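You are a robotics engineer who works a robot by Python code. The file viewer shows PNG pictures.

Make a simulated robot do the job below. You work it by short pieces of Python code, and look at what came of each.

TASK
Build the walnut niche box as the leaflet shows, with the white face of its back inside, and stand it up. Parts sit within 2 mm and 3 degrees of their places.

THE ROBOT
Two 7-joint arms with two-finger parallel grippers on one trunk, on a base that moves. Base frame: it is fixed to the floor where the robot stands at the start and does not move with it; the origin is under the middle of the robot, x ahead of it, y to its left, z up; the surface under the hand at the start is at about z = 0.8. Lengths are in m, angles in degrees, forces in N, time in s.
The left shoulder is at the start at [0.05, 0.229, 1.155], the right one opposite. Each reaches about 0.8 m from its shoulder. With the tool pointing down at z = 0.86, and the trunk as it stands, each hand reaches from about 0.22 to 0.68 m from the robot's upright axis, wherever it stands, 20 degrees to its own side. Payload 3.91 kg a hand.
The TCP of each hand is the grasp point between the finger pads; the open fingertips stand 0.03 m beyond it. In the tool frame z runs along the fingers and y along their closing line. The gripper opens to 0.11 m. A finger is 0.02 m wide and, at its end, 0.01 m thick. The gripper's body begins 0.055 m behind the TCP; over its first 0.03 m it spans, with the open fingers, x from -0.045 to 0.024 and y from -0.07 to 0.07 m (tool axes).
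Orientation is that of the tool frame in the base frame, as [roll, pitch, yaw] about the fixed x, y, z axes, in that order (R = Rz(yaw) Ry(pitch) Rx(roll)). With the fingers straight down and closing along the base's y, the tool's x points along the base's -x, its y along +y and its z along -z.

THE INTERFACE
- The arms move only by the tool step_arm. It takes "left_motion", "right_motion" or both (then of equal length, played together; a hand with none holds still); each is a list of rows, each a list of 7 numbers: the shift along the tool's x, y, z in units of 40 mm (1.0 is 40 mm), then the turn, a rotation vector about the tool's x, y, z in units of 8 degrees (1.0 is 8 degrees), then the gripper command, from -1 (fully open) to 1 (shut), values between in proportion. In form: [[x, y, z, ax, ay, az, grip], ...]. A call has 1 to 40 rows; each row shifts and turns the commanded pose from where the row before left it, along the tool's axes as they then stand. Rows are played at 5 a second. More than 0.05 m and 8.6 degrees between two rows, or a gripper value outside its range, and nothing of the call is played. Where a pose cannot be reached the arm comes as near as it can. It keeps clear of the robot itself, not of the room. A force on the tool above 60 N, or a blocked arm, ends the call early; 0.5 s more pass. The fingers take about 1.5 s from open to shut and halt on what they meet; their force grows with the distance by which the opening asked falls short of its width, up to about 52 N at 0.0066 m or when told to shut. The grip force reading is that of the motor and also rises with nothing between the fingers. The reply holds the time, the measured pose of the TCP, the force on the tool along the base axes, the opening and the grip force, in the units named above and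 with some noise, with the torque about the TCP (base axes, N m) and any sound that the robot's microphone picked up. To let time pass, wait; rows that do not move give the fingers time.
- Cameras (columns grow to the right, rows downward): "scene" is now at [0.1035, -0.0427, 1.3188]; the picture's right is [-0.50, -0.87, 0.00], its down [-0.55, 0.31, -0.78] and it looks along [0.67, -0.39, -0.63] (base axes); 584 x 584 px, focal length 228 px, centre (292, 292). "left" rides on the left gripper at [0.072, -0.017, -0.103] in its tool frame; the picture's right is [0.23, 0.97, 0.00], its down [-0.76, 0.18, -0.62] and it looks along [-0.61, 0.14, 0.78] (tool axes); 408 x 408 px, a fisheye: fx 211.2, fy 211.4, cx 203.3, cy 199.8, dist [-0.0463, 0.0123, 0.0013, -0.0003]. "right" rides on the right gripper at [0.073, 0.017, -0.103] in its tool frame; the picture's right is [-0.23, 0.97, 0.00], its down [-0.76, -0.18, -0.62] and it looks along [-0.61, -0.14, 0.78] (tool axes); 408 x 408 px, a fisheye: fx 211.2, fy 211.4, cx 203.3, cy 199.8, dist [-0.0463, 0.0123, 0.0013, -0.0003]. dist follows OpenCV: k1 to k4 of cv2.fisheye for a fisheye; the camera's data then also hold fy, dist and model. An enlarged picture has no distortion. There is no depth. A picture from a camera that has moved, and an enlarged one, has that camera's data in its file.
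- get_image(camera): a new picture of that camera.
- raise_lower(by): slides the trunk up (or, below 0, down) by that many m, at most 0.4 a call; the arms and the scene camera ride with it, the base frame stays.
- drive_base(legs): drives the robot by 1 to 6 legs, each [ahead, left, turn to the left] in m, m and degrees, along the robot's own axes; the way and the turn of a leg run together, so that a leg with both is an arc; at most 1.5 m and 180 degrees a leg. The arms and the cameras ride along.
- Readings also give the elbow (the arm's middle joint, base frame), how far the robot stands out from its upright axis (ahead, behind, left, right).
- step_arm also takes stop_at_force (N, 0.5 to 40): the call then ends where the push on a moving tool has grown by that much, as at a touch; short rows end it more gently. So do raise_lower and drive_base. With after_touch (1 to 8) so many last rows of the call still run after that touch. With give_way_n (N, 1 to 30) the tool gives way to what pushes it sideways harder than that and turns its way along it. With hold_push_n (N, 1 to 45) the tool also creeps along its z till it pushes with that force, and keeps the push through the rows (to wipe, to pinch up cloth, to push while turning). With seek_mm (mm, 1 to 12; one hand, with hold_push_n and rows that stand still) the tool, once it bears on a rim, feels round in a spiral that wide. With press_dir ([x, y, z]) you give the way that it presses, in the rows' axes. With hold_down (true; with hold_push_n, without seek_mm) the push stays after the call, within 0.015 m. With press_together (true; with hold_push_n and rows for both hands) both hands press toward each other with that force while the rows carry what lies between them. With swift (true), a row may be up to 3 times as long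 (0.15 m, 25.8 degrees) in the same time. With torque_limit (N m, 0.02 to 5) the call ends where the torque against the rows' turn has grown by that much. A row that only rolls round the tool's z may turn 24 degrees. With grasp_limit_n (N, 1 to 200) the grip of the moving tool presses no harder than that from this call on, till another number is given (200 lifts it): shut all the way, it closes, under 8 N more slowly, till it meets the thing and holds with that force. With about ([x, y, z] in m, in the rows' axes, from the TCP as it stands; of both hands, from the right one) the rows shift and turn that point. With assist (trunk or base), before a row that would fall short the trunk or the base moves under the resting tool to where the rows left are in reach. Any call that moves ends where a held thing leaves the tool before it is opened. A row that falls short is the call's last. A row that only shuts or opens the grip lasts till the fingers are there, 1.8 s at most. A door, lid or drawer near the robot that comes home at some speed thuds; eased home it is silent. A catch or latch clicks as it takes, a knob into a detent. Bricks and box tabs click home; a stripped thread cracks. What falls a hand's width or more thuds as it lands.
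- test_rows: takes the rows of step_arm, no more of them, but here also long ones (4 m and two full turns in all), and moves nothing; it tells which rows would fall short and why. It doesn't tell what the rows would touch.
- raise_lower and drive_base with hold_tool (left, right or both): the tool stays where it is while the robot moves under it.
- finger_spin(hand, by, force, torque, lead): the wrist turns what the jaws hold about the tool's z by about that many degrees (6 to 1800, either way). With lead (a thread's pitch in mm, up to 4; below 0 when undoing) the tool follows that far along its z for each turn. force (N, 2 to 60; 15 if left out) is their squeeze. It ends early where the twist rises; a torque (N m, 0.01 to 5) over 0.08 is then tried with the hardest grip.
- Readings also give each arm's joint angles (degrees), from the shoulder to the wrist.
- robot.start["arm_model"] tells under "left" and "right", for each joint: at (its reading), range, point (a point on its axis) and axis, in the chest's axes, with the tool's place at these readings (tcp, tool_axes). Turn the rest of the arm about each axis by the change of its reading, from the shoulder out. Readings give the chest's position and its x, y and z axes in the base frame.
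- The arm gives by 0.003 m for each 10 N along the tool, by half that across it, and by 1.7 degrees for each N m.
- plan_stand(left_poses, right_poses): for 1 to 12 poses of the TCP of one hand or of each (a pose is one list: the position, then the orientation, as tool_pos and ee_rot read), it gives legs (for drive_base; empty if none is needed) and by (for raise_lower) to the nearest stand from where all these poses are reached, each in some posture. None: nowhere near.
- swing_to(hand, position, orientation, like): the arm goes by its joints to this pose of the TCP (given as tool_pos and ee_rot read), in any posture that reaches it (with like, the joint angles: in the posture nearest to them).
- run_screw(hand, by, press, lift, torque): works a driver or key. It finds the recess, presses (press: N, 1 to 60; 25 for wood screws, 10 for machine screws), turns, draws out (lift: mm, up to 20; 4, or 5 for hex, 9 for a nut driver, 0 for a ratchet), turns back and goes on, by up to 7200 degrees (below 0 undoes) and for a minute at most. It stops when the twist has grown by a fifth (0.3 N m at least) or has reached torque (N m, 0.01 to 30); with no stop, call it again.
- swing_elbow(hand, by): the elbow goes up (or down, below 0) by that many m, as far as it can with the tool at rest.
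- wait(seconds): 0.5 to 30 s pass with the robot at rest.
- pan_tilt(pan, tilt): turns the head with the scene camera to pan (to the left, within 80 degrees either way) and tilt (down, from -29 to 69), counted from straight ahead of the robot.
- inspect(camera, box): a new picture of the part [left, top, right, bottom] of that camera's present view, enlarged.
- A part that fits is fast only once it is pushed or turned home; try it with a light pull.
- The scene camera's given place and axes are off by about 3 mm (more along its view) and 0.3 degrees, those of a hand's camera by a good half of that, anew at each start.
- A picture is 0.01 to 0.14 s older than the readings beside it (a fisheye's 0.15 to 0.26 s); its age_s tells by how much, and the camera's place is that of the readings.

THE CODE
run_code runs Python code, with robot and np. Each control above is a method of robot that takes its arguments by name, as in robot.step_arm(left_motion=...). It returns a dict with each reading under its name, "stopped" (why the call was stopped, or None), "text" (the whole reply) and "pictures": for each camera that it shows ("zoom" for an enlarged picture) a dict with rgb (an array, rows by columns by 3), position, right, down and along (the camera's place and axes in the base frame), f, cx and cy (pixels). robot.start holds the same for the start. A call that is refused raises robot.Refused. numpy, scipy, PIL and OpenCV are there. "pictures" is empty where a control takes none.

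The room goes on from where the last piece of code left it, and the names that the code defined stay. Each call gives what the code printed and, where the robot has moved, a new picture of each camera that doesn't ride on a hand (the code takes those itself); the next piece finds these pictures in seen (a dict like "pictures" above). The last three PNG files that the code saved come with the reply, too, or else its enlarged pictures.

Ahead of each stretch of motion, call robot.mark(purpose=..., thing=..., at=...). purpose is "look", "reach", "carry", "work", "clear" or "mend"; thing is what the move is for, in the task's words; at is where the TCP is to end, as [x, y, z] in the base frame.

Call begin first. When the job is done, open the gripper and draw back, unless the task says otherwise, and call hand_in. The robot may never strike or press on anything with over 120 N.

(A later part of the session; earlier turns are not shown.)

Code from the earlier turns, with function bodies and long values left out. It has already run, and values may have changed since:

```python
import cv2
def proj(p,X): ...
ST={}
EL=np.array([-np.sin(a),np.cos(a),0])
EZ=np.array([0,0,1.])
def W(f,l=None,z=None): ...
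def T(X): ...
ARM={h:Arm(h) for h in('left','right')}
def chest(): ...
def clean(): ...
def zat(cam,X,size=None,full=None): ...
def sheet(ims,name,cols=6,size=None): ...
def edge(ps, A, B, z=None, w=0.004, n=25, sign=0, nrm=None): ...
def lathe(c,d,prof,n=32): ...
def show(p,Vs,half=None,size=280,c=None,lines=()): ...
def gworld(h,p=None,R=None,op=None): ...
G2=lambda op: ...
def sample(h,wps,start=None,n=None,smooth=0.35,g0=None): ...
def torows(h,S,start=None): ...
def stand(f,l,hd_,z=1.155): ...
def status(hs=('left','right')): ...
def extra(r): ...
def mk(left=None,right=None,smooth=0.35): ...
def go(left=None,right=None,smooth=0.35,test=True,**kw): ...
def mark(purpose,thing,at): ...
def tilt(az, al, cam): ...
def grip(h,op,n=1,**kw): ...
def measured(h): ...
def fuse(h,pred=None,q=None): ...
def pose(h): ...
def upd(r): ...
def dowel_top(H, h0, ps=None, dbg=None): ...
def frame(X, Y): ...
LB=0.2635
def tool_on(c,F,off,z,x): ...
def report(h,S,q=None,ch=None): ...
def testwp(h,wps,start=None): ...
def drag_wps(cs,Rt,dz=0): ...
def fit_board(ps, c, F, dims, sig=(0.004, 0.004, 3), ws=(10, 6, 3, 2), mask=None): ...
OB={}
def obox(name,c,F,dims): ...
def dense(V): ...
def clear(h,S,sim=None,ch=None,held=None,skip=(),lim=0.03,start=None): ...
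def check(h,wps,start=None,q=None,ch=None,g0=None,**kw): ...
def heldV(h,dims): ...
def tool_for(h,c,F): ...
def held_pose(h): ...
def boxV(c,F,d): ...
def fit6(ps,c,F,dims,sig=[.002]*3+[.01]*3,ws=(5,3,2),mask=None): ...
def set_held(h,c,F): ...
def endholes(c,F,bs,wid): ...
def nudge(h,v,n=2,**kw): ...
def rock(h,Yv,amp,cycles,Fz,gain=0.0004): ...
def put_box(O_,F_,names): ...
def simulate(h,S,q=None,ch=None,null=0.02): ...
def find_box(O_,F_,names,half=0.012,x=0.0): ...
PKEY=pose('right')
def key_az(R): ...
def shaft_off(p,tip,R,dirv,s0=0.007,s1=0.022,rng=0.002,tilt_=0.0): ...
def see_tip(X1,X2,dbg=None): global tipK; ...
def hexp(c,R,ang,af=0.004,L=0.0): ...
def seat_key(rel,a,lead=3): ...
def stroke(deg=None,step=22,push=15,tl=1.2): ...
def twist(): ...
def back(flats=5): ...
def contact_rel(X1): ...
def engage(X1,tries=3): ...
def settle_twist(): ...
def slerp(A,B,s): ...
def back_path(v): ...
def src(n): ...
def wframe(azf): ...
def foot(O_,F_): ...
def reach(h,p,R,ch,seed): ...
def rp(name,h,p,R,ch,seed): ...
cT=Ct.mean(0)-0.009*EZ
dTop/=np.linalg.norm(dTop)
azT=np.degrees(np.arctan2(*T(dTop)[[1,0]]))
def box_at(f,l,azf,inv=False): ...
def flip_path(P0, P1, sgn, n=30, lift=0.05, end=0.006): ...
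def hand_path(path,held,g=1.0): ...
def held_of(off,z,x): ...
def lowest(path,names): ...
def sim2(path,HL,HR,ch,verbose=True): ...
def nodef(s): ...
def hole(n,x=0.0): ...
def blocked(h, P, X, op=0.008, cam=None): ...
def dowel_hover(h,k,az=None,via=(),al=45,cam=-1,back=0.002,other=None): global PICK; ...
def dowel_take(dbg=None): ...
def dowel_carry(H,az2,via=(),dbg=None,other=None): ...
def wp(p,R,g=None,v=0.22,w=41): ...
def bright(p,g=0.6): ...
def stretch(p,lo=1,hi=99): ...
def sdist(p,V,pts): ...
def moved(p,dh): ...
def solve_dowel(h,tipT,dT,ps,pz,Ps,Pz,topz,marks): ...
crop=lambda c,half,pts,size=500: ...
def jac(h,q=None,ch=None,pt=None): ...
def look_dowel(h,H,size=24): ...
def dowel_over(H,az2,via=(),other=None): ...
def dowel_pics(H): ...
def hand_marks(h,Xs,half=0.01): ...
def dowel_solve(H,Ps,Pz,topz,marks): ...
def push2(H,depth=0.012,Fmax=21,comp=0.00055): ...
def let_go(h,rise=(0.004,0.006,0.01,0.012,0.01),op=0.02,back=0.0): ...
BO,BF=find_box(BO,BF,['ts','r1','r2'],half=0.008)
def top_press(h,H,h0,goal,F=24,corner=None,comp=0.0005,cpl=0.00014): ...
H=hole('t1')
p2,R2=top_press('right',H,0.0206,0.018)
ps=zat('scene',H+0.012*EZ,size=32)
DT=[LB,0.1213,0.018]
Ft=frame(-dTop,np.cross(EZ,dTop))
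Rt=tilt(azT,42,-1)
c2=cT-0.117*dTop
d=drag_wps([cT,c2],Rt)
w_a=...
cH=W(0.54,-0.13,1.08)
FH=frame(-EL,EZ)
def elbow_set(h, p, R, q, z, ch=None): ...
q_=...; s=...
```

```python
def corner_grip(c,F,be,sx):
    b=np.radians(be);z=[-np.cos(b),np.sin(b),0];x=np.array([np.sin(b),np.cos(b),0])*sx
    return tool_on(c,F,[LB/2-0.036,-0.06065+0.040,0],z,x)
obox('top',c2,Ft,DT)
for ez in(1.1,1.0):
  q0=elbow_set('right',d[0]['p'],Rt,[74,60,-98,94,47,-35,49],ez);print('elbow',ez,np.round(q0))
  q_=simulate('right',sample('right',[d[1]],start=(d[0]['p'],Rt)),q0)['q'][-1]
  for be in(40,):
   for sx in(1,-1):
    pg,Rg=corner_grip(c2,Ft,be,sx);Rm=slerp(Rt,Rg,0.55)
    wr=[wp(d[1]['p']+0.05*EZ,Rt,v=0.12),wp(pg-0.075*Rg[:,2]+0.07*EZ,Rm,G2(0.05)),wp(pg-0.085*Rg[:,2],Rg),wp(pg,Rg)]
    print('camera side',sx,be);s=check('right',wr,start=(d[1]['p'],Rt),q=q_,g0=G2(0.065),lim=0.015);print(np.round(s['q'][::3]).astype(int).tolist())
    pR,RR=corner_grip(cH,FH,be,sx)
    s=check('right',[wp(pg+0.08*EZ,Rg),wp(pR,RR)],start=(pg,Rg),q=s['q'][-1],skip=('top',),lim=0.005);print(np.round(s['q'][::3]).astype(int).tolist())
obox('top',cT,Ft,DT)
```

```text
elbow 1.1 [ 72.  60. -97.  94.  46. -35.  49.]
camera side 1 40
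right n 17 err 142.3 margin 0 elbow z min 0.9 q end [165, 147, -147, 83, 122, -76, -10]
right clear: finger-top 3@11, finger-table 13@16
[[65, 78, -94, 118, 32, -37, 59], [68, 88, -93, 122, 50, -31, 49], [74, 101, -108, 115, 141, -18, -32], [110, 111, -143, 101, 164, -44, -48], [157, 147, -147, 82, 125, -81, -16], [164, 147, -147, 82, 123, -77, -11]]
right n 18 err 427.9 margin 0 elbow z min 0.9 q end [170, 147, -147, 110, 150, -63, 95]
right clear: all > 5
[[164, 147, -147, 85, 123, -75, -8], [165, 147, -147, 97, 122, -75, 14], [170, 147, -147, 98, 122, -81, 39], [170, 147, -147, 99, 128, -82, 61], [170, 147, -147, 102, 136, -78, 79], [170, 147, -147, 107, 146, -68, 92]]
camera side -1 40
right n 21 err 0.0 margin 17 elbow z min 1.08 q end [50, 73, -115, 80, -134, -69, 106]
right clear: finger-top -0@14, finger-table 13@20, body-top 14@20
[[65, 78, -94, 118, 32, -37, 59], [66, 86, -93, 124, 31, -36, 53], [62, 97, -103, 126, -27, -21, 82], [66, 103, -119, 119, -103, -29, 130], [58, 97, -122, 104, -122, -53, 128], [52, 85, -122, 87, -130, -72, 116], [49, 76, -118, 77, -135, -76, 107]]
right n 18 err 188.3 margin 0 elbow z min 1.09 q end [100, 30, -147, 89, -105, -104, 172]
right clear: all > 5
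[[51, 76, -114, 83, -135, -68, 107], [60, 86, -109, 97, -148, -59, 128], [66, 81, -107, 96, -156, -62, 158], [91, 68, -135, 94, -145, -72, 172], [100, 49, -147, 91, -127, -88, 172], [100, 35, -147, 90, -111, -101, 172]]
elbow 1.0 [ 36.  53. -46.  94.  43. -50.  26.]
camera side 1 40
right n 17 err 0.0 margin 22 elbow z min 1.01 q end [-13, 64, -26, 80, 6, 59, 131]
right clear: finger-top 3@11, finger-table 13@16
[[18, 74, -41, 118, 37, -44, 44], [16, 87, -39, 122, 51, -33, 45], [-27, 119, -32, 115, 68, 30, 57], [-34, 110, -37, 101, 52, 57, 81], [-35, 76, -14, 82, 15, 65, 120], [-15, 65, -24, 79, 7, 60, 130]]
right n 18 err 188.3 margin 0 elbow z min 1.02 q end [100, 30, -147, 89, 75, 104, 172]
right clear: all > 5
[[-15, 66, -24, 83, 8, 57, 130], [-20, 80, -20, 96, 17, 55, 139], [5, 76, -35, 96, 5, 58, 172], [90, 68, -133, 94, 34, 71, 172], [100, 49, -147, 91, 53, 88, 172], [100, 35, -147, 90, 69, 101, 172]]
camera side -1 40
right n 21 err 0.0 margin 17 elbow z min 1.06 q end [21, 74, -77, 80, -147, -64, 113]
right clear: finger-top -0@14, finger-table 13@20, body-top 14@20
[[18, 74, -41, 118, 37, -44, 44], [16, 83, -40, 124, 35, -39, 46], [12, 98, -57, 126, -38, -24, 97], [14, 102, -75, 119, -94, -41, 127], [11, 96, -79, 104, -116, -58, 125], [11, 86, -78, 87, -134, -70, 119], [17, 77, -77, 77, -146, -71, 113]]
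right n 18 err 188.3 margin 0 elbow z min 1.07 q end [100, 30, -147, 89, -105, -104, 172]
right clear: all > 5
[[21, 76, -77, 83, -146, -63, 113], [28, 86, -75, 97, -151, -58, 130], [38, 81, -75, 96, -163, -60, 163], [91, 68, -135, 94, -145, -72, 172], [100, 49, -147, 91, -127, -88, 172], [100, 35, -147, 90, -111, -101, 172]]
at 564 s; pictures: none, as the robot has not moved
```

```python
obox('top',c2,Ft,DT)
for ez in(0.93,0.90):
  q0=elbow_set('right',d[0]['p'],Rt,[74,60,-98,94,47,-35,49],ez);print('elbow',ez,np.round(q0))
  q_=simulate('right',sample('right',[d[1]],start=(d[0]['p'],Rt)),q0)['q'][-1]
  for be in(20,35):
    sx=1;pg,Rg=corner_grip(c2,Ft,be,sx);Rm=slerp(Rt,Rg,0.55)
    wr=[wp(d[1]['p']+0.045*EZ,Rt,v=0.12),wp(pg-0.09*Rg[:,2]+0.06*EZ,Rm,G2(0.05)),wp(pg-0.09*Rg[:,2],Rg),wp(pg,Rg)]
    print('camera side',sx,be);s=check('right',wr,start=(d[1]['p'],Rt),q=q_,g0=G2(0.065),lim=0.015);print(np.round(s['q'][::3]).astype(int).tolist())
    pR,RR=corner_grip(cH,FH,be,sx)
    s=check('right',[wp(pg+0.08*EZ,Rg),wp(pR,RR)],start=(pg,Rg),q=s['q'][-1],skip=('top',),lim=0.005);print(np.round(s['q'][::3]).astype(int).tolist())
obox('top',cT,Ft,DT)
```

```text
elbow 0.93 [ 23.  37. -19.  94.  36. -62.   9.]
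camera side 1 20
right n 18 err 0.0 margin 20 elbow z min 0.88 q end [-23, 17, 27, 93, 122, -55, -12]
right clear: finger-top 7@0, finger-table 9@17
[[-3, 52, -7, 118, 38, -59, 19], [-14, 57, 6, 123, 50, -55, 22], [-42, 46, 32, 122, 82, -43, 3], [-45, 30, 41, 113, 110, -54, -16], [-37, 22, 38, 101, 123, -61, -17], [-28, 17, 32, 94, 125, -60, -14]]
right n 18 err 0.0 margin 21 elbow z min 0.88 q end [25, 31, -19, 93, 143, -68, 101]
right clear: all > 5
[[-23, 18, 27, 96, 121, -54, -9], [-28, 28, 27, 111, 119, -47, 16], [-22, 41, 18, 113, 122, -49, 42], [-7, 48, 5, 110, 129, -54, 62], [10, 45, -9, 103, 135, -61, 79], [22, 36, -17, 96, 141, -66, 95]]
camera side 1 35
right n 17 err 0.0 margin 22 elbow z min 0.89 q end [-18, 26, 23, 84, 126, -69, -13]
right clear: finger-top 7@0, finger-table 11@16
[[-3, 52, -7, 118, 38, -59, 19], [-16, 58, 8, 122, 55, -54, 19], [-39, 48, 33, 115, 94, -51, -6], [-38, 37, 39, 101, 117, -66, -18], [-28, 32, 33, 84, 129, -76, -18], [-19, 27, 24, 83, 127, -70, -13]]
right n 18 err 0.0 margin 15 elbow z min 0.89 q end [21, 22, -14, 89, 149, -71, 95]
right clear: all > 5
[[-19, 27, 24, 87, 126, -68, -10], [-21, 34, 24, 100, 127, -64, 11], [-12, 40, 14, 101, 132, -66, 33], [0, 41, 2, 98, 137, -70, 53], [12, 36, -7, 94, 143, -72, 71], [19, 26, -13, 90, 148, -72, 89]]
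elbow 0.9 [ 20.  27.  -7.  94.  30. -68.  -1.]
camera side 1 20
right n 18 err 0.0 margin 20 elbow z min 0.86 q end [-19, 10, 34, 93, 112, -62, -7]
right clear: finger-top 7@0, finger-table 9@17
[[-4, 36, 3, 118, 36, -69, 5], [-10, 38, 14, 123, 47, -70, 7], [-28, 30, 35, 122, 75, -63, -2], [-35, 20, 46, 113, 100, -67, -12], [-30, 14, 44, 101, 112, -70, -12], [-23, 11, 39, 94, 116, -67, -9]]
right n 18 err 0.0 margin 27 elbow z min 0.86 q end [24, 27, -13, 93, 137, -71, 105]
right clear: all > 5
[[-19, 11, 34, 96, 112, -61, -5], [-23, 20, 31, 111, 109, -56, 21], [-17, 31, 23, 113, 111, -58, 48], [-5, 38, 11, 110, 118, -63, 68], [9, 37, -2, 103, 126, -67, 85], [21, 30, -11, 96, 134, -70, 100]]
camera side 1 35
right n 17 err 0.0 margin 22 elbow z min 0.87 q end [-14, 20, 30, 84, 116, -75, -9]
right clear: finger-top 7@0, finger-table 11@16
[[-4, 36, 3, 118, 36, -69, 5], [-10, 39, 15, 122, 51, -70, 6], [-26, 34, 36, 115, 83, -69, -7], [-28, 28, 44, 101, 105, -77, -13], [-22, 25, 40, 84, 118, -83, -13], [-15, 20, 31, 83, 117, -77, -9]]
right n 18 err 0.0 margin 19 elbow z min 0.87 q end [20, 19, -11, 89, 145, -73, 98]
right clear: all > 5
[[-15, 20, 30, 87, 117, -74, -6], [-17, 26, 29, 100, 118, -71, 15], [-10, 33, 19, 101, 123, -73, 38], [1, 35, 8, 98, 130, -75, 58], [11, 31, -2, 94, 137, -76, 75], [19, 23, -9, 90, 143, -74, 92]]
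at 564 s; pictures: none, as the robot has not moved
```

```python
mark('reach','top board',d[0]['p'])
go(right=[wp(p2+0.02*EZ,R2,v=0.08),wp(p2+0.07*EZ-0.06*EL,R2),wp(d[0]['p']+0.06*EZ+0.03*EL,Rt,G2(0.065)),wp(d[0]['p']+0.02*EZ,Rt,v=0.12)])
e=ST['right_elbow'][2];r=upd(robot.swing_elbow(hand='right',by=float(0.93-e)));extra(r);fuse('right');status(['right'])
BO,BF=find_box(BO,BF,['ts','r1','r2'],half=0.008);put_box(BO,BF,['A','bot']);OB.pop('d1',None);dbg=[]
print([round(dowel_top(hole(n),0.018,dbg=dbg)*1000,1) for n in('t1','t2')])
ps=zat('scene',cT,size=130);dbg.append(show(ps,[boxV(cT,Ft,DT)],half=292,size=400,c=(292,292)))
clean();sheet(dbg,'a.png',size=400)
```

```text
right T [ 652.6 -414.   868.2] z [ 0.661  0.1   -0.743] x [-0.735 -0.113 -0.669] F [-1.3 -0.1 -0.6] M [ 0.02 -0.    0.03] w 0.0648 gf 0.0 q [24, 37, -17, 96, 36, -66, 10] el [ 0.25 -0.51  0.93]
box seen ['ts', 'r1', 'r2'] err 0.11 O [757.3 219.1 818. ] turn -0.02
[np.float64(18.9), np.float64(17.9)]
at 572 s; pictures: scene, a.png
```

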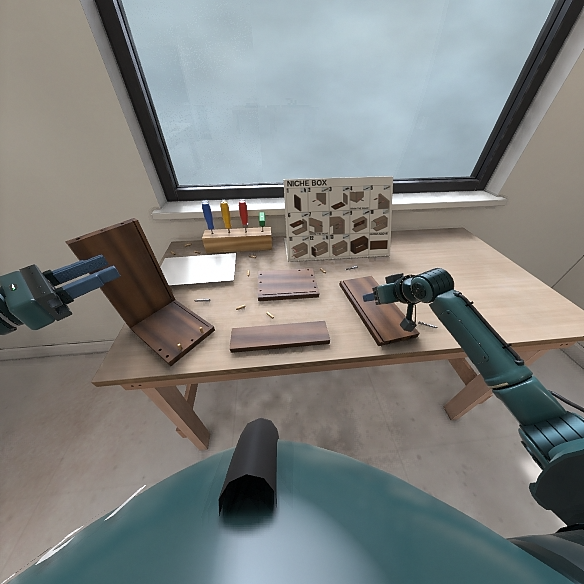

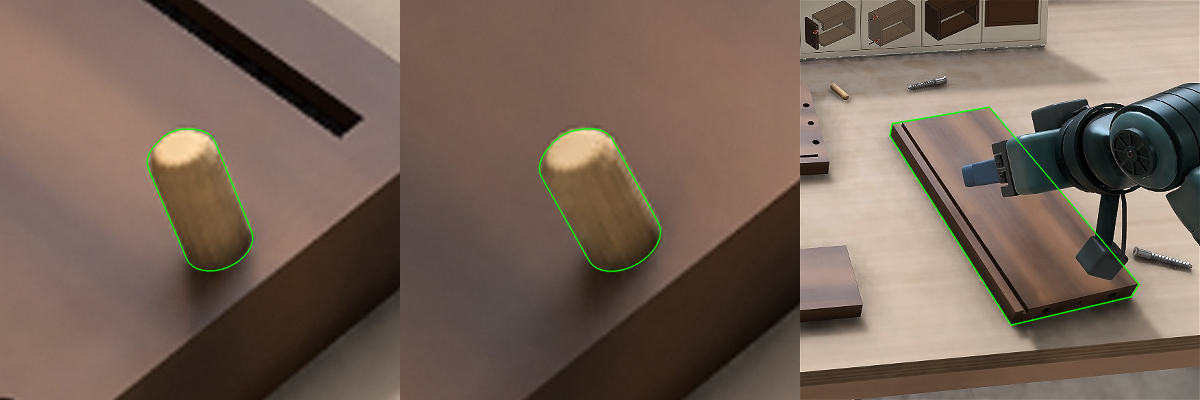

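```python
mark('work','top board',d[1]['p'])
go(right=[wp(d[0]['p']+0.002*EZ,Rt,v=0.06),wp(d[0]['p']-0.009*EZ,Rt,v=0.025)],smooth=0.1,loaded=True);print(np.round(T(ST['right_force']),1))
go(right=[wp(d[1]['p']-0.009*EZ-0.003*dTop,Rt,v=0.06)],smooth=0.2,loaded=True);status(['right'])
ps=zat('scene',c2,size=150)
clean();sheet([show(ps,[boxV(c2,Ft,DT)],half=292,size=700,c=(292,292))],'a.png')
```

```text
[-3.  -1.5 15.4]
right T [ 535.  -433.7  838. ] z [ 0.661  0.104 -0.743] x [-0.734 -0.115 -0.669] F [ 5.9  1.3 12.9] M [ 0.24 -0.36 -0.06] w 0.0645 gf 0.2 q [-6, 47, -4, 117, 37, -58, 15] el [ 0.13 -0.55  0.94]
at 576 s; pictures: scene, a.png
```

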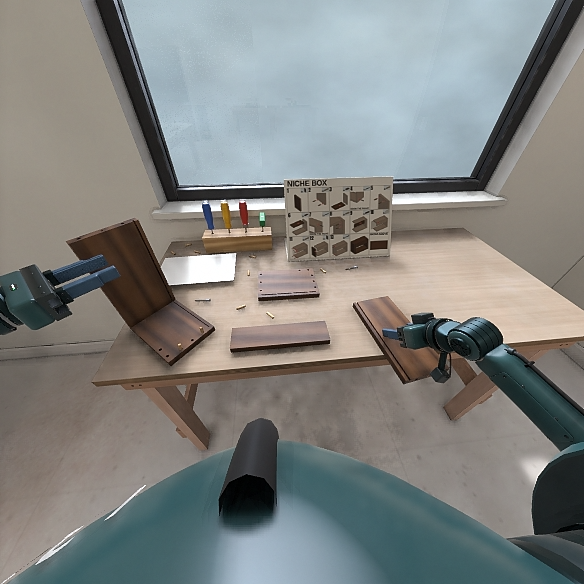

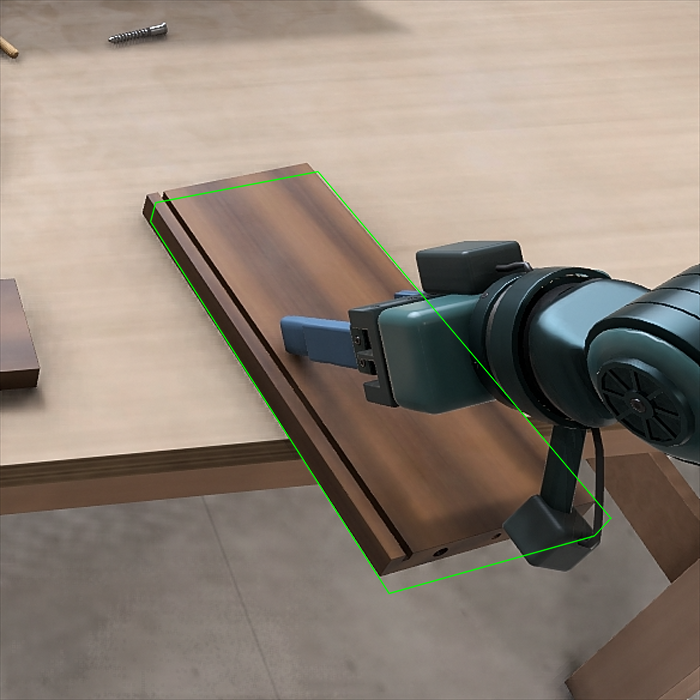

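```python
def not_robot(p,X,P,x):
    im=cv2.GaussianBlur(p['rgb'].astype(np.float32),(0,0),2);N=im.shape[0];c=P.mean(0);d=P-c;d/=np.maximum(np.linalg.norm(d,axis=1,keepdims=True),1);ok=np.ones(len(P),bool)
    for s in(-6,6):
        u=np.clip((P+s*d).astype(int),0,N-1);v=im[u[:,1],u[:,0]];ok&=v[:,0]>v[:,2]*1.04
    return ok.astype(float)
c3,F3,V,e=fit_board([ps],c2+0.011*dTop,Ft,DT,mask=not_robot);print(np.round(T(c3),4),np.round(T(F3[:,0]),3),e)
pe_=zat('scene',W(0.5,-0.34,0.8),size=64);A_,B_,ok=edge([pe_],W(0.5,-0.31,0.8),W(0.5,-0.365,0.8),w=0.006);print(T(A_),T(B_),ok)
obox('top',c3,F3,DT)
def corner_grip(c,F,be,sx,dep=0.033):
    b=np.radians(be);z=[-np.cos(b),np.sin(b),0];x=np.array([np.sin(b),np.cos(b),0])*sx
    return tool_on(c,F,[LB/2-dep,-0.06065+0.052,0],z,x)
pg,Rg=corner_grip(c3,F3,20,1,0.028);Rm=slerp(Rt,Rg,0.55);p0,R0=pose('right')
wr=[wp(p0+0.05*EZ,R0,v=0.12),wp(pg-0.085*Rg[:,2]+0.06*EZ,Rm,G2(0.05)),wp(pg-0.085*Rg[:,2],Rg)]
S=sample('right',wr+[wp(pg,Rg)]);s=report('right',S);clear('right',S[3:],lim=0.02);print(robot.test_rows(right_motion=torows('right',S))['text'])
clean();sheet([show(ps,[V],half=292,size=600,c=(292,292))],'a.png')
```

```text
[ 0.5595 -0.4291  0.809 ] [-0.986 -0.165  0.   ] 0.009766313724881298
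[ 0.4998 -0.31    0.8   ] [ 0.5002 -0.365   0.8   ] 1.0
right n 18 err 0.0 margin 20 elbow z min 0.88 q end [-22, 15, 27, 94, 120, -55, -11]
right clear: finger-table 9@14, finger-top 12@4, body-top 12@14
every row is in reach
at 576 s; pictures: scene, a.png
```

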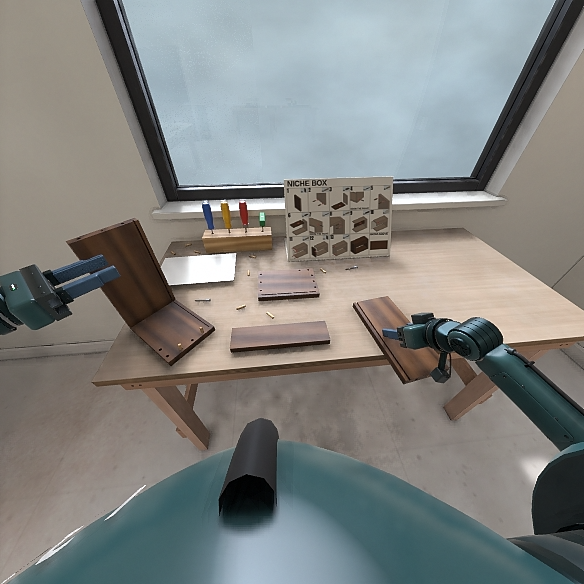

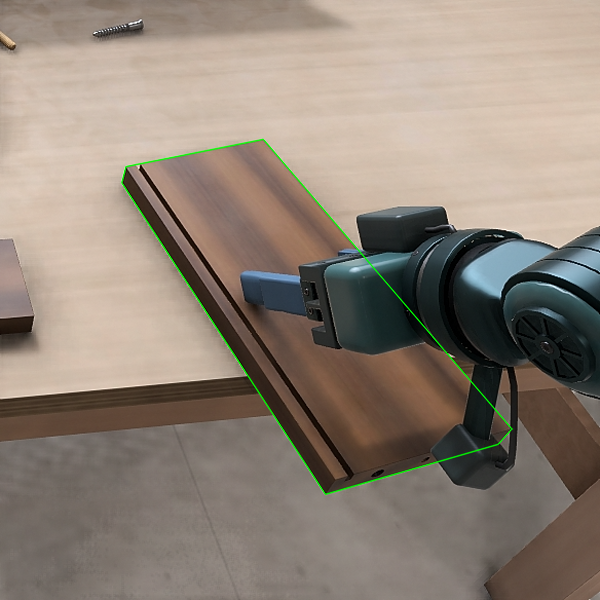

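```python
mark('reach','top board',pg)
go(right=wr+[wp(pg,Rg,v=0.1)]);print(np.round(T(ST['right_force']),1))
ps=zat('scene',c3,size=150);c3,F3,V,e=fit_board([ps],c3,F3,DT,mask=not_robot,ws=(5,3,2));print(np.round(T(c3),4))
grip('right',None,grasp_limit_n=200);status(['right']);set_held('right',c3,F3);OB.pop('top',None)
pR,RR=tool_for('right',cH,FH);p1,R1=pose('right')
wr=[wp(p1+0.10*EZ,R1,v=0.15),wp(pR-0.08*EL,RR),wp(pR,RR,v=0.12)]
check('right',wr,held=[heldV('right',DT)],lim=0.03)
pL,RL=tool_on(cH,FH,[-LB/2+0.052,-0.0045,0],[1,0,0],[0,1,0])
wl=[wp(pL+0.125*EL,RL,G2(0.045))];check('left',wl+[wp(pL,RL)])
S_=mk(wl,wr);print(robot.test_rows(left_motion=torows('left',S_['left']),right_motion=torows('right',S_['right']))['text'])
clean()
```

```text
[-0.5  0.8 -0.6]
[ 0.5591 -0.4291  0.809 ]
right T [ 458.8 -455.6  808.1] z [0.87  0.493 0.001] x [-0.493  0.87  -0.005] F [-0.6 -0.1  0.9] M [ 0.07  0.1  -0.09] w 0.018 gf 52.1 q [-22, 15, 27, 94, 120, -56, -11] el [ 0.03 -0.41  0.87]
right n 23 err 0.0 margin 16 elbow z min 0.88 q end [25, 30, -15, 94, 140, -69, 104]
right clear: held-table 9@0, finger-table 10@0
left n 11 err 0.0 margin 30 elbow z min 1.0 q end [46, 42, -45, 102, -44, 49, -68]
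left clear: all > 30
every row is in reach
at 581 s; pictures: scene, 1319_zoom.png
```

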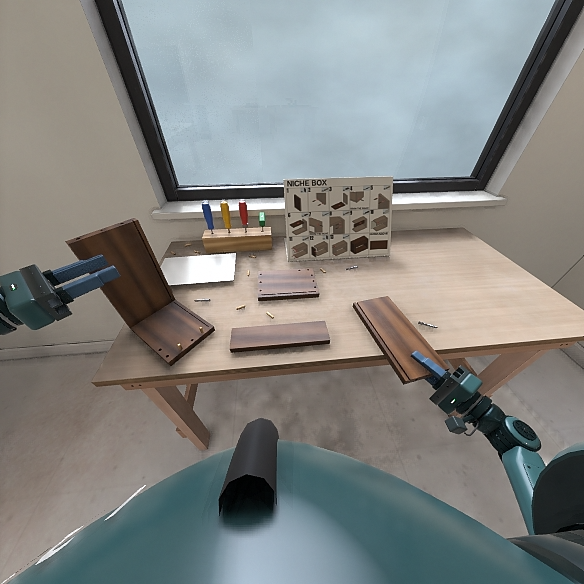

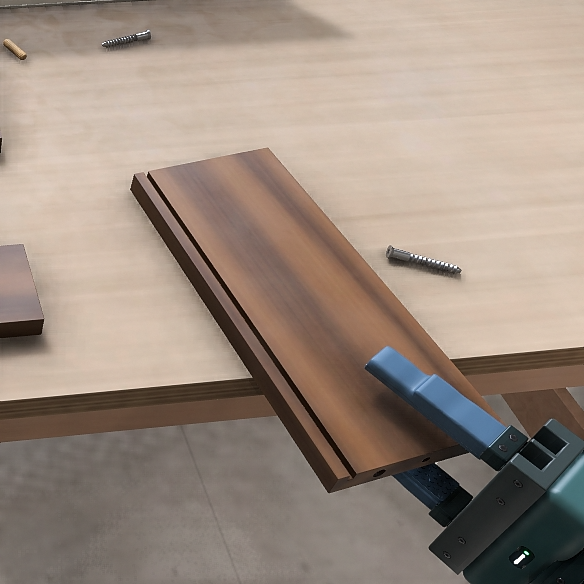

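```python
mark('carry','top board',pR)
go(left=wl,right=wr);upd(robot.wait(seconds=0.5));status()
c,F=held_pose('right');ps=zat('scene',c,size=260);pz=zat('left',c-F[:,0]*LB/2,size=200)
c,F=fit6([ps,pz],c,F,DT,ws=(8,5,3,2),sig=[.003]*3+[.02]*3);V=boxV(c,F,DT)
clean();sheet([show(ps,[V],half=292,size=600,c=(292,292)),show(pz,[V],half=204,size=600,c=(204,204))],'a.png')
```

```text
left T [ 540.4   73.7 1075.8] z [ 0.004 -1.    -0.001] x [ 0.004 -0.001  1.   ] F [ 0.3 -0.6 -0.5] M [-0.01 -0.   -0.02] w 0.0448 gf 0.1 q [38, 53, -32, 97, -34, 65, -74] el [0.27 0.37 1.01]
right T [ 539.3 -233.8 1069.4] z [0.002 0.938 0.346] x [-0.006 -0.346  0.938] F [ 0.3  0.8 -3.8] M [-0.32  0.    0.01] w 0.0179 gf 51.6 q [24, 29, -14, 94, 139, -70, 105] el [ 0.26 -0.47  0.91]
fit shift [ 0.8  0.7 -0.2] rot [ 0.22 -0.17 -0.1 ] e 0.02
at 586 s; pictures: scene, a.png
```

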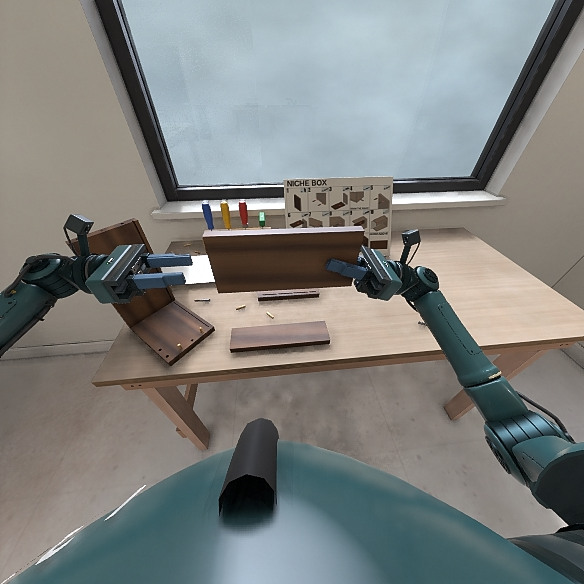

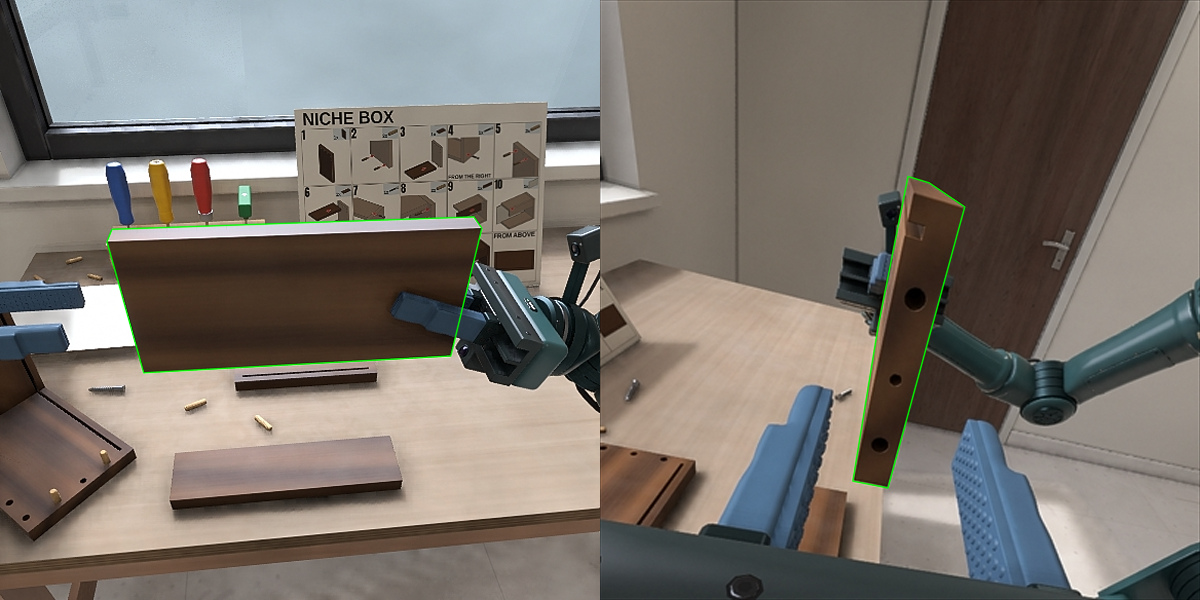

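```python
set_held('right',c,F)
pL,RL=tool_on(c,F,[-LB/2+0.052,-0.0045,0],[1,0,0],[0,1,0])
mark('reach','top board',pL)
go(left=[wp(pL-0.09*RL[:,2],RL,v=0.1),wp(pL,RL,v=0.1)]);print(np.round(T(ST['left_force']),1))
grip('left',None,grasp_limit_n=200);status();set_held('left',c,F)
assert 0.016<ST['left_grip_width']<0.019
FI=BF.copy();cI=BO+BF@[-LB/2,-0.06065,0.191]
pI,RI=tool_for('left',cI+0.027*EZ,FI);p1,R1=pose('right')
mark('clear','top board',p1-0.10*R1[:,2])
grip('right',0.045);go(right=[wp(p1-0.10*R1[:,2],R1,v=0.15)])
wl=[wp(pI+0.035*EZ,RI),wp(pI,RI,v=0.08)];s=check('left',wl,held=[heldV('left',DT)],lim=0.03)
G=gworld('right');S=sample('left',wl);print('to right hand',min(np.linalg.norm((p+dense(heldV('left',DT))@R.T)[:,None]-np.vstack(G)[None],axis=2).min() for p,R,g in S))
testwp('left',wl);clean()
```

```text
[ 0.1 -1.   0.1]
left T [ 541.1  -49.7 1075.9] z [-0.007 -1.    -0.008] x [-0.004 -0.008  1.   ] F [ 1.1 -0.2 -0.6] M [-0.02  0.05  0.07] w 0.0178 gf 52.7 q [46, 41, -44, 102, -46, 50, -66] el [0.32 0.32 1.  ]
right T [ 539.3 -233.8 1069.4] z [0.002 0.938 0.346] x [-0.006 -0.346  0.938] F [-1.   0.7 -3.2] M [-0.42 -0.01  0.08] w 0.0179 gf 52.0 q [24, 29, -14, 94, 139, -70, 105] el [ 0.26 -0.47  0.91]
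left n 17 err 0.0 margin 12 elbow z min 1.0 q end [100, 43, -87, 90, -82, 99, 7]
left clear: held-xA 27@16
to right hand 0.04131628617906905
left every row is in reach
at 592 s; pictures: scene
```

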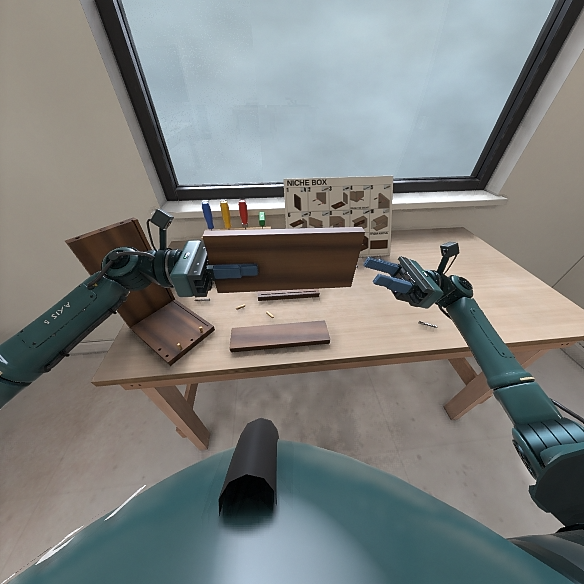

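```python
mark('carry','top board',pI-0.027*EZ)
go(left=wl);upd(robot.wait(seconds=0.5));status(['left']);print(np.round(T(pI)*1000,1))
def end_gaps(c,F,bs,wid,names): return [np.round(T(e-hole(n))*1000,1).tolist() for e,n in zip(endholes(c,F,bs,wid),names)]
c,F=held_pose('left');ps=zat('scene',c,size=200);pl_=zat('scene',c+F[:,0]*LB/2,size=80);pz=zat('left',c+F[:,0]*LB/2,size=140)
c,F=fit6([ps,pl_],c,F,DT,mask=not_robot);print(end_gaps(c,F,(.032,.098),.1213,('t1','t2')),np.round(T(F.T),3))
DV=[lathe(hole(n),EZ,[(0,.004),(.0165,.004),(.018,.0028)]) for n in('t1','t2')]
clean();sheet([show(q,[boxV(c,F,DT)]+DV,half=q['rgb'].shape[0]/2,size=500,c=[q['rgb'].shape[0]/2]*2) for q in(ps,pl_,pz)],'a.png')
```

```text
left T [ 582.3  119.5 1056.7] z [-0.001 -0.004 -1.   ] x [ 0.747 -0.665  0.002] F [ 0.1  0.6 -4.4] M [-0.01 -0.03  0.02] w 0.0178 gf 51.7 q [95, 43, -80, 90, -86, 103, 7] el [0.38 0.33 1.18]
[ 582.   119.1 1056.7]
fit shift [-0.5  0.7 -0.8] rot [-0.2   0.01 -0.1 ] e 0.02
[[0.0, 0.3, 26.3], [0.1, 0.3, 26.0]] [[ 0.001 -0.005 -1.   ]
 [ 0.746 -0.665  0.004]
 [-0.665 -0.746  0.003]]
at 596 s; pictures: scene, a.png
```

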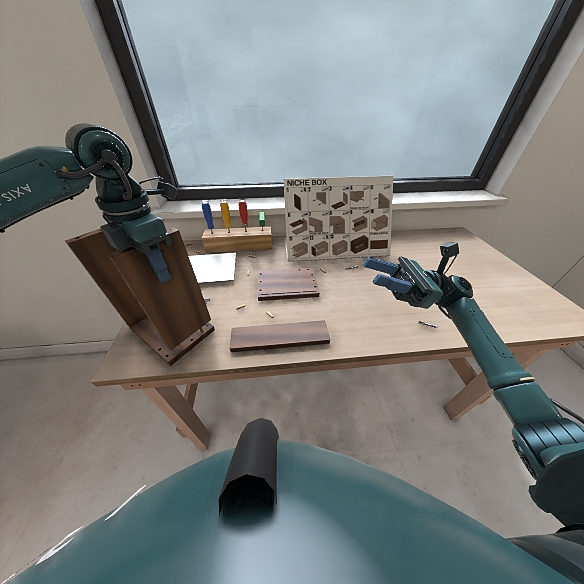

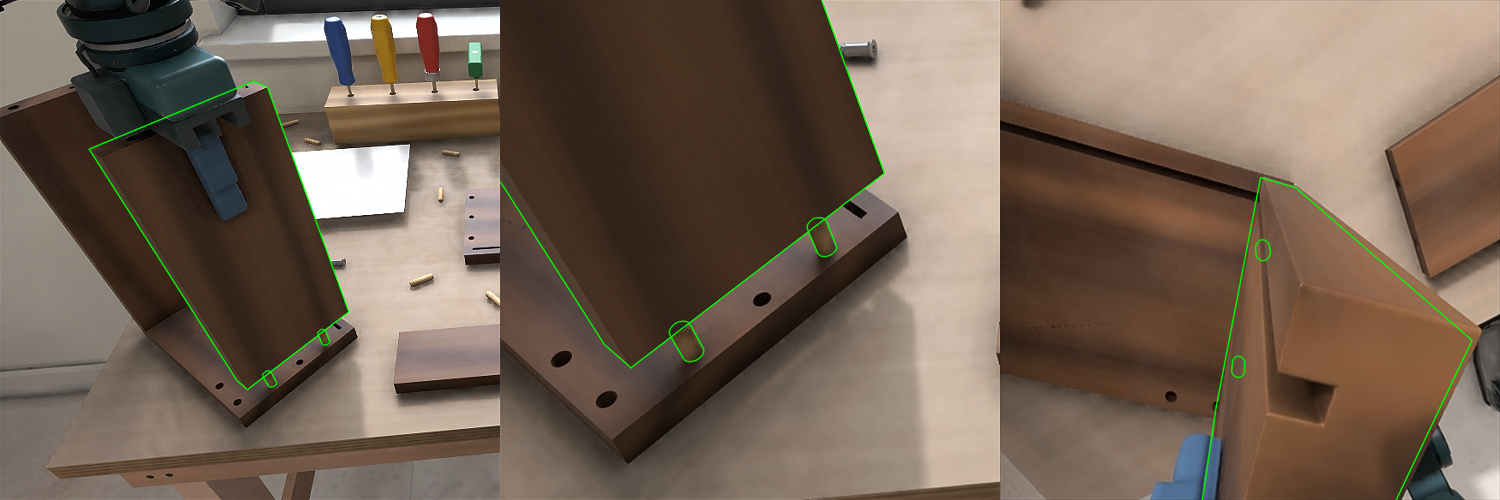

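```python
set_held('left',c,F);pI,RI=tool_for('left',cI,FI)
mark('work','top board',pI)
go(left=[wp(pI+0.0205*EZ,RI,v=0.02)],smooth=0.2,loaded=True);F0=T(ST['left_force'])
go(left=[wp(pI+0.010*EZ,RI,v=0.012)],smooth=0,stop_at_force=12,loaded=True);print(np.round(T(ST['left_force'])-F0,1),ST['left_wrist_torque'],np.round(T(measured('left')[0]-pI)*1000,1))
def gap2(c0,F0,dims,bs,names):
    ps=zat('scene',c0,size=200);pl_=zat('scene',c0+F0[:,0]*LB/2,size=80)
    c,F=fit6([ps,pl_],c0,F0,dims,sig=[.001,.001,.003]+[.01]*3,ws=(8,5,3,2),mask=not_robot);print('gaps',end_gaps(c,F,bs,dims[1],names));return c,F,pl_
c,F,pl_=gap2(cI+max(0,T(measured('left')[0]-pI)[2])*EZ,FI,DT,(.032,.098),('t1','t2'))
clean();sheet([show(pl_,[boxV(c,F,DT)],half=292,size=584,c=(292,292))],'a.png')
```

```text
[0.3 0.  9.2] [0.08, 0.06, 0.09] [-0.3 -0.3 14.7]
fit shift [-0.1 -0.2  0.1] rot [ 0.19 -0.09  0.15] e 0.0
gaps [[0.2, 0.3, 14.7], [0.0, 0.2, 14.8]]
at 599 s; pictures: scene, a.png
```

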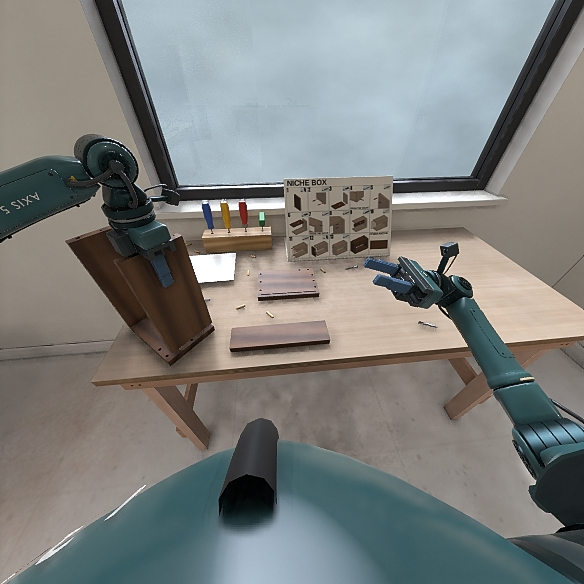

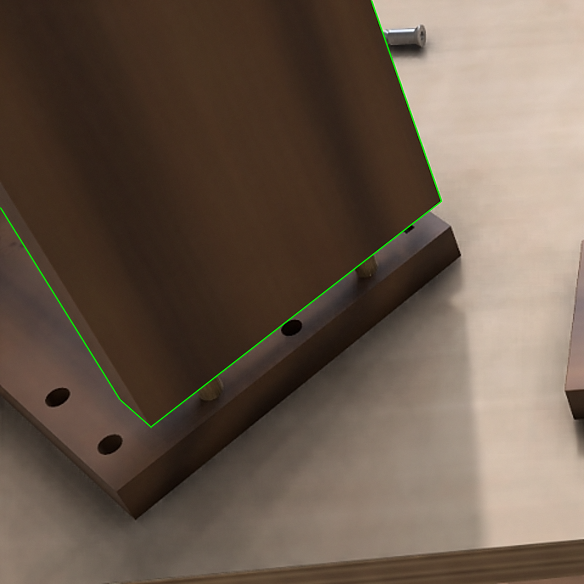

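```python
def press_to(h,pI,Fgoal=52,first=0.016,comp=0.00055,steps=6):
    d=first;lat=np.zeros(3)
    for i in range(steps):
        nudge(h,W(lat)-d*EZ,n=max(2,int(d/0.003)));F=T(ST[h+'_force']);m=T(measured(h)[0]-pI);print('F',np.round(F,1),'M',np.round(T(ST[h+'_wrist_torque']),2),'at',np.round(m*1000,1))
        if ST['stopped'] or F[2]>Fgoal-2.5: break
        d=float(np.clip((Fgoal-F[2])*comp,0.002,0.012));lat=m*[1,1,0];lat=-0.7*lat*(np.linalg.norm(lat)>0.0015)
    return m
m=press_to('left',pI)
c,F,pl_=gap2(cI+max(0,m[2])*EZ,FI,DT,(.032,.098),('t1','t2'));print(np.round(T(F.T),3))
clean();sheet([pl_['rgb']],'a.png')
```

```text
F [ 0.4  2.7 27.8] M [0.11 0.39 0.04] at [-0.8 -0.9  9.6]
F [-0.   5.5 41.5] M [ 0.02  0.57 -0.01] at [-0.8 -0.9  6.2]
F [ 1.9  3.  44.4] M [-0.08  0.29  0.03] at [-0.4 -0.5  2. ]
F [ 1.   4.3 50.4] M [-0.1   0.41  0.12] at [-0.   0.1  0.8]
fit shift [-0.3 -0.4  4. ] rot [ 0.22 -0.16  0.2 ] e 0.01
gaps [[0.1, 0.2, 4.8], [-0.1, 0.0, 4.8]]
[[ 0.003  0.004 -1.   ]
 [ 0.749 -0.662 -0.   ]
 [-0.662 -0.749 -0.005]]
at 602 s; pictures: scene, a.png
```

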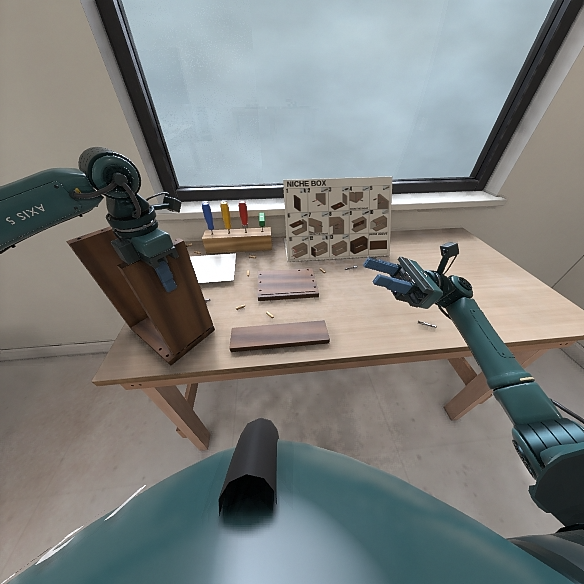

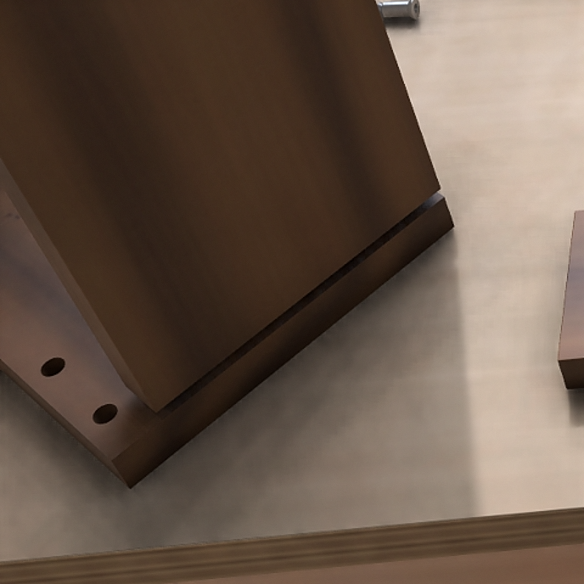

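```python
rock('left',BF[:,1],0.008,3,53)
c,F,pl_=gap2(cI+0.002*EZ,FI,DT,(.032,.098),('t1','t2'));print(np.round(T(measured('left')[0]-pI)*1000,1))
BO,BF=find_box(BO,BF,['r1','r2'],half=0.008)
clean();sheet([pl_['rgb']],'a.png')
```

```text
[-11.7  13.8  52.1] [10.1 -1.9 48.3] [-12.   13.1  53.4] [ 9.7 -2.7 48.5] [-13.1  13.5  54.2] [10.3 -1.7 48.7] [-2.1  6.3 54.3] 
fit shift [-0.1 -0.7 -0.8] rot [ 0.25 -0.1   0.26] e 0.01
gaps [[0.2, -0.0, 1.1], [0.0, -0.3, 1.2]]
[ 0.7 -1.6 -2.4]
box seen ['r1', 'r2'] err 0.02 O [757.3 219.8 818. ] turn 0.24
at 607 s; pictures: scene, a.png
```

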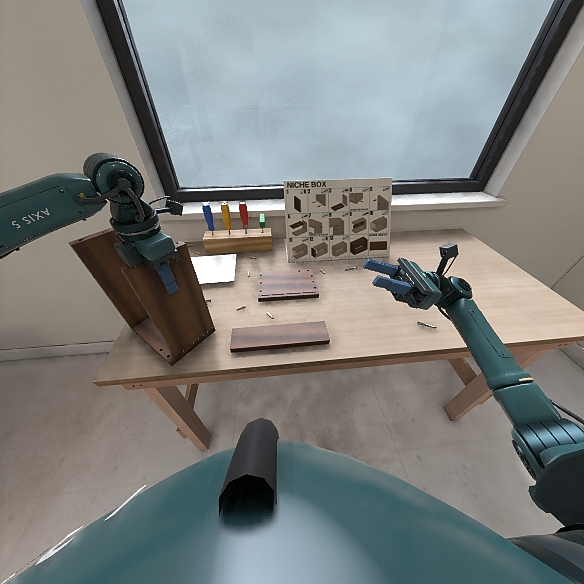

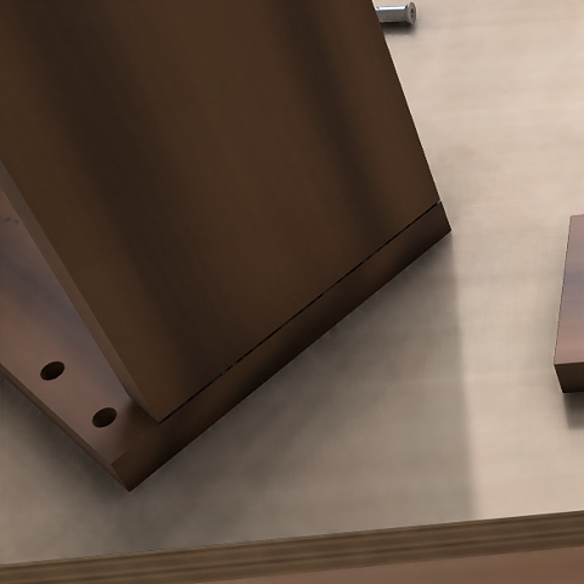

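```python
rock('left',BF[:,1],0.0085,2,52.5)
BO,BF=find_box(BO,BF,['r1','r2'],half=0.008);FI=BF.copy();cI=BO+BF@[-LB/2,-0.06065,0.191]
c,F,pl_=gap2(cI+0.0005*EZ,FI,DT,(.032,.098),('t1','t2'));print(np.round(T(measured('left')[0]-pI)*1000,1),np.round(T(pose('left')[0]-pI)*1000,1))
clean();sheet([pl_['rgb']],'a.png')
```

```text
[-12.5  15.3  54. ] [12.5 -4.  49.4] [-14.3  13.5  53.4] [12.3 -5.2 49.4] [-0.3  5.6 52.2] 
box seen ['r1', 'r2'] err 0.01 O [757.3 219.4 818. ] turn -0.08
fit shift [-0.4 -0.3 -0.8] rot [ 0.14 -0.15 -0.12] e 0.01
gaps [[-0.1, 0.0, -0.3], [0.0, 0.1, -0.3]]
[-0.4 -1.  -3.1] [ -0.   -0.  -34.9]
at 611 s; pictures: scene, a.png
```

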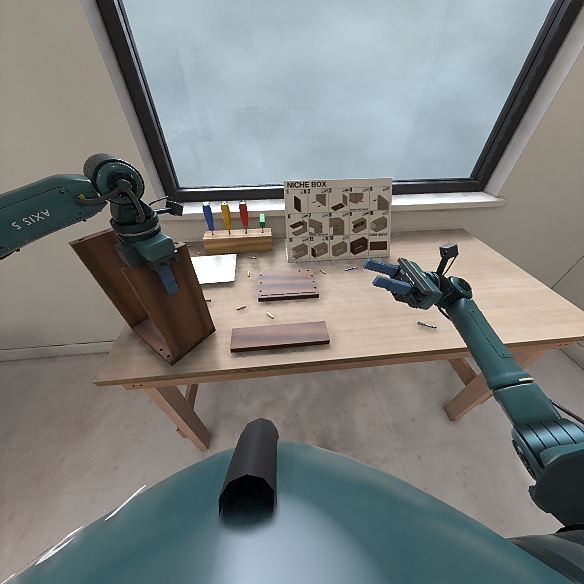

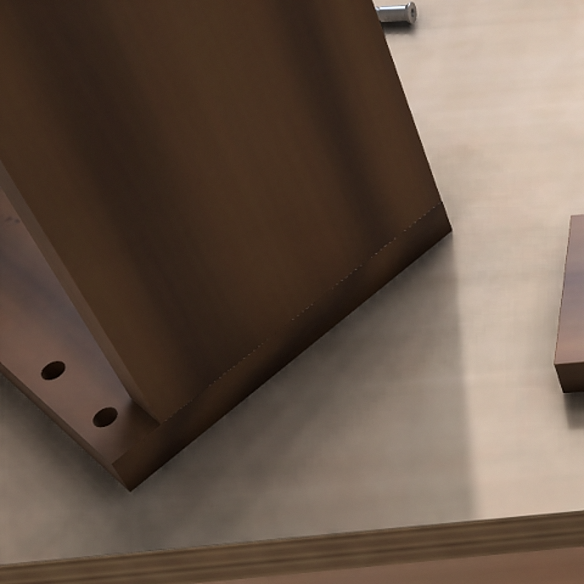

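```python
mark('clear','top board',pI)
nudge('left',0.0315*EZ,n=4);fuse('left');status(['left'])
BO,BF=find_box(BO,BF,['r1','r2'],half=0.008);put_box(BO,BF,[]);clean()
XG=-0.11
gLt=held_of([XG,-0.1213+0.047,0.191],[0,1,0],[1,0,0]);gLb=held_of([XG,-0.14+0.047,0.009],[0,1,0],[1,0,0])
gRt=held_of([XG,-0.047,0.191],[0,-1,0],[1,0,0]);gRb=held_of([XG,-0.047,0.009],[0,-1,0],[1,0,0])
def sim2(path,HL,HR,ch,seeds=([50,20,-57,60,-40,60,90],[20,45,-30,85,-36,70,85]),null=0.02):
    out=[]
    for h,H_,seed in(('left',HL,seeds[0]),('right',HR,seeds[1])):
        S=hand_path(path,H_);q0,e,m,el=reach(h,S[0][0],S[0][1],ch,seed);s=simulate(h,S,q0,ch,null=null);out.append(s)
        print('  ',h,'err %.0f margin %.0f'%(s['err']*1000,s['margin']),np.round(s['q'][[0,len(S)//2,-1]]).astype(int).tolist(),'el z',round(s['elbow'][:,2].min(),2),'q2max',round(s['q'][:,1].max()));clear(h,S,s,ch)
    return out
for M3 in((0.28,-0.02,55),(0.27,-0.05,55)):
    ch=stand(*M3,1.16);print('stand',M3)
    rp('key','right',*PKEY,ch,[105,68,-120,42,-75,85,-60])
    Pi=box_at(0.635,0.195,138,True);path=[(BO,BF)]+flip_path((BO,BF),Pi,1,lift=0.06);print(np.round(T(path[15][1][:,0]),2),np.round(lowest(path,['A','bot','top'])*1000).min())
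    for nm,a_,b_ in(('L top, R bottom',gLt,gRb),('L bottom, R top',gLb,gRt)):
        print(' ',nm);sim2(path,a_,b_,ch)
```

```text
left T [ 582.7  118.2 1027.9] z [ 0.011 -0.007 -1.   ] x [ 0.745 -0.667  0.013] F [ 2.3  0.1 -4.4] M [-0.59 -0.48 -0.09] w 0.0177 gf 52.5 q [91, 44, -80, 92, -89, 100, 8] el [0.37 0.33 1.16]
box seen ['r1', 'r2'] err 0.04 O [758.  219.7 818. ] turn -0.41
stand (0.28, -0.02, 55)
key            right err 0 margin 31 [83, 72, -89, 44, -87, 84, -64] el [ 0.8  -0.18  1.15]
[ 0.67  0.74 -0.  ] 0.0
  L top, R bottom
   left err 0 margin 23 [[40, 21, -80, 105, -52, 18, 95], [33, 8, -57, 82, -63, 44, 6], [43, 0, -48, 66, -64, 54, -82]] el z 0.9 q2max 22
left clear: camera-table 28@0
   right err 0 margin 12 [[29, 53, -43, 82, -26, 66, 78], [13, 64, -10, 116, -32, 56, 18], [-23, 34, 12, 124, -57, 73, -79]] el z 0.92 q2max 64
right clear: camera-table 22@0
  L bottom, R top
   left err 0 margin 25 [[53, 8, -72, 63, -31, 45, 80], [60, 19, -66, 101, -59, 30, 36], [31, 23, -66, 112, -74, 28, -64]] el z 0.91 q2max 24
left clear: camera-table 23@0
   right err 0 margin 21 [[-15, 74, -25, 118, -13, 50, 56], [4, 51, -20, 98, -38, 64, -7], [18, 38, -13, 87, -52, 75, -82]] el z 0.93 q2max 80
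right clear: camera-table 22@0
stand (0.27, -0.05, 55)
key            right err 0 margin 30 [84, 65, -91, 35, -87, 85, -66] el [ 0.79 -0.18  1.15]
[ 0.67  0.74 -0.  ] 0.0
  L top, R bottom
   left err 0 margin 21 [[41, 22, -77, 101, -48, 23, 92], [36, 7, -55, 75, -60, 48, 4], [47, -2, -47, 57, -61, 58, -86]] el z 0.91 q2max 23
left clear: camera-table 28@0
   right err 0 margin 17 [[36, 48, -46, 75, -27, 68, 79], [23, 60, -19, 110, -35, 57, 19], [-16, 38, 5, 120, -55, 68, -79]] el z 0.92 q2max 60
right clear: camera-table 22@0
  L bottom, R top
   left err 0 margin 28 [[56, 5, -72, 53, -28, 52, 78], [60, 18, -64, 95, -53, 34, 30], [30, 22, -61, 107, -71, 34, -68]] el z 0.91 q2max 23
left clear: camera-table 23@0
   right err 0 margin 25 [[-5, 68, -28, 115, -20, 50, 65], [10, 45, -21, 93, -43, 67, -3], [25, 35, -15, 80, -54, 77, -82]] el z 0.93 q2max 72
right clear: camera-table 22@0
at 612 s; pictures: scene, 1411_zoom.png, 1412_zoom.png
```

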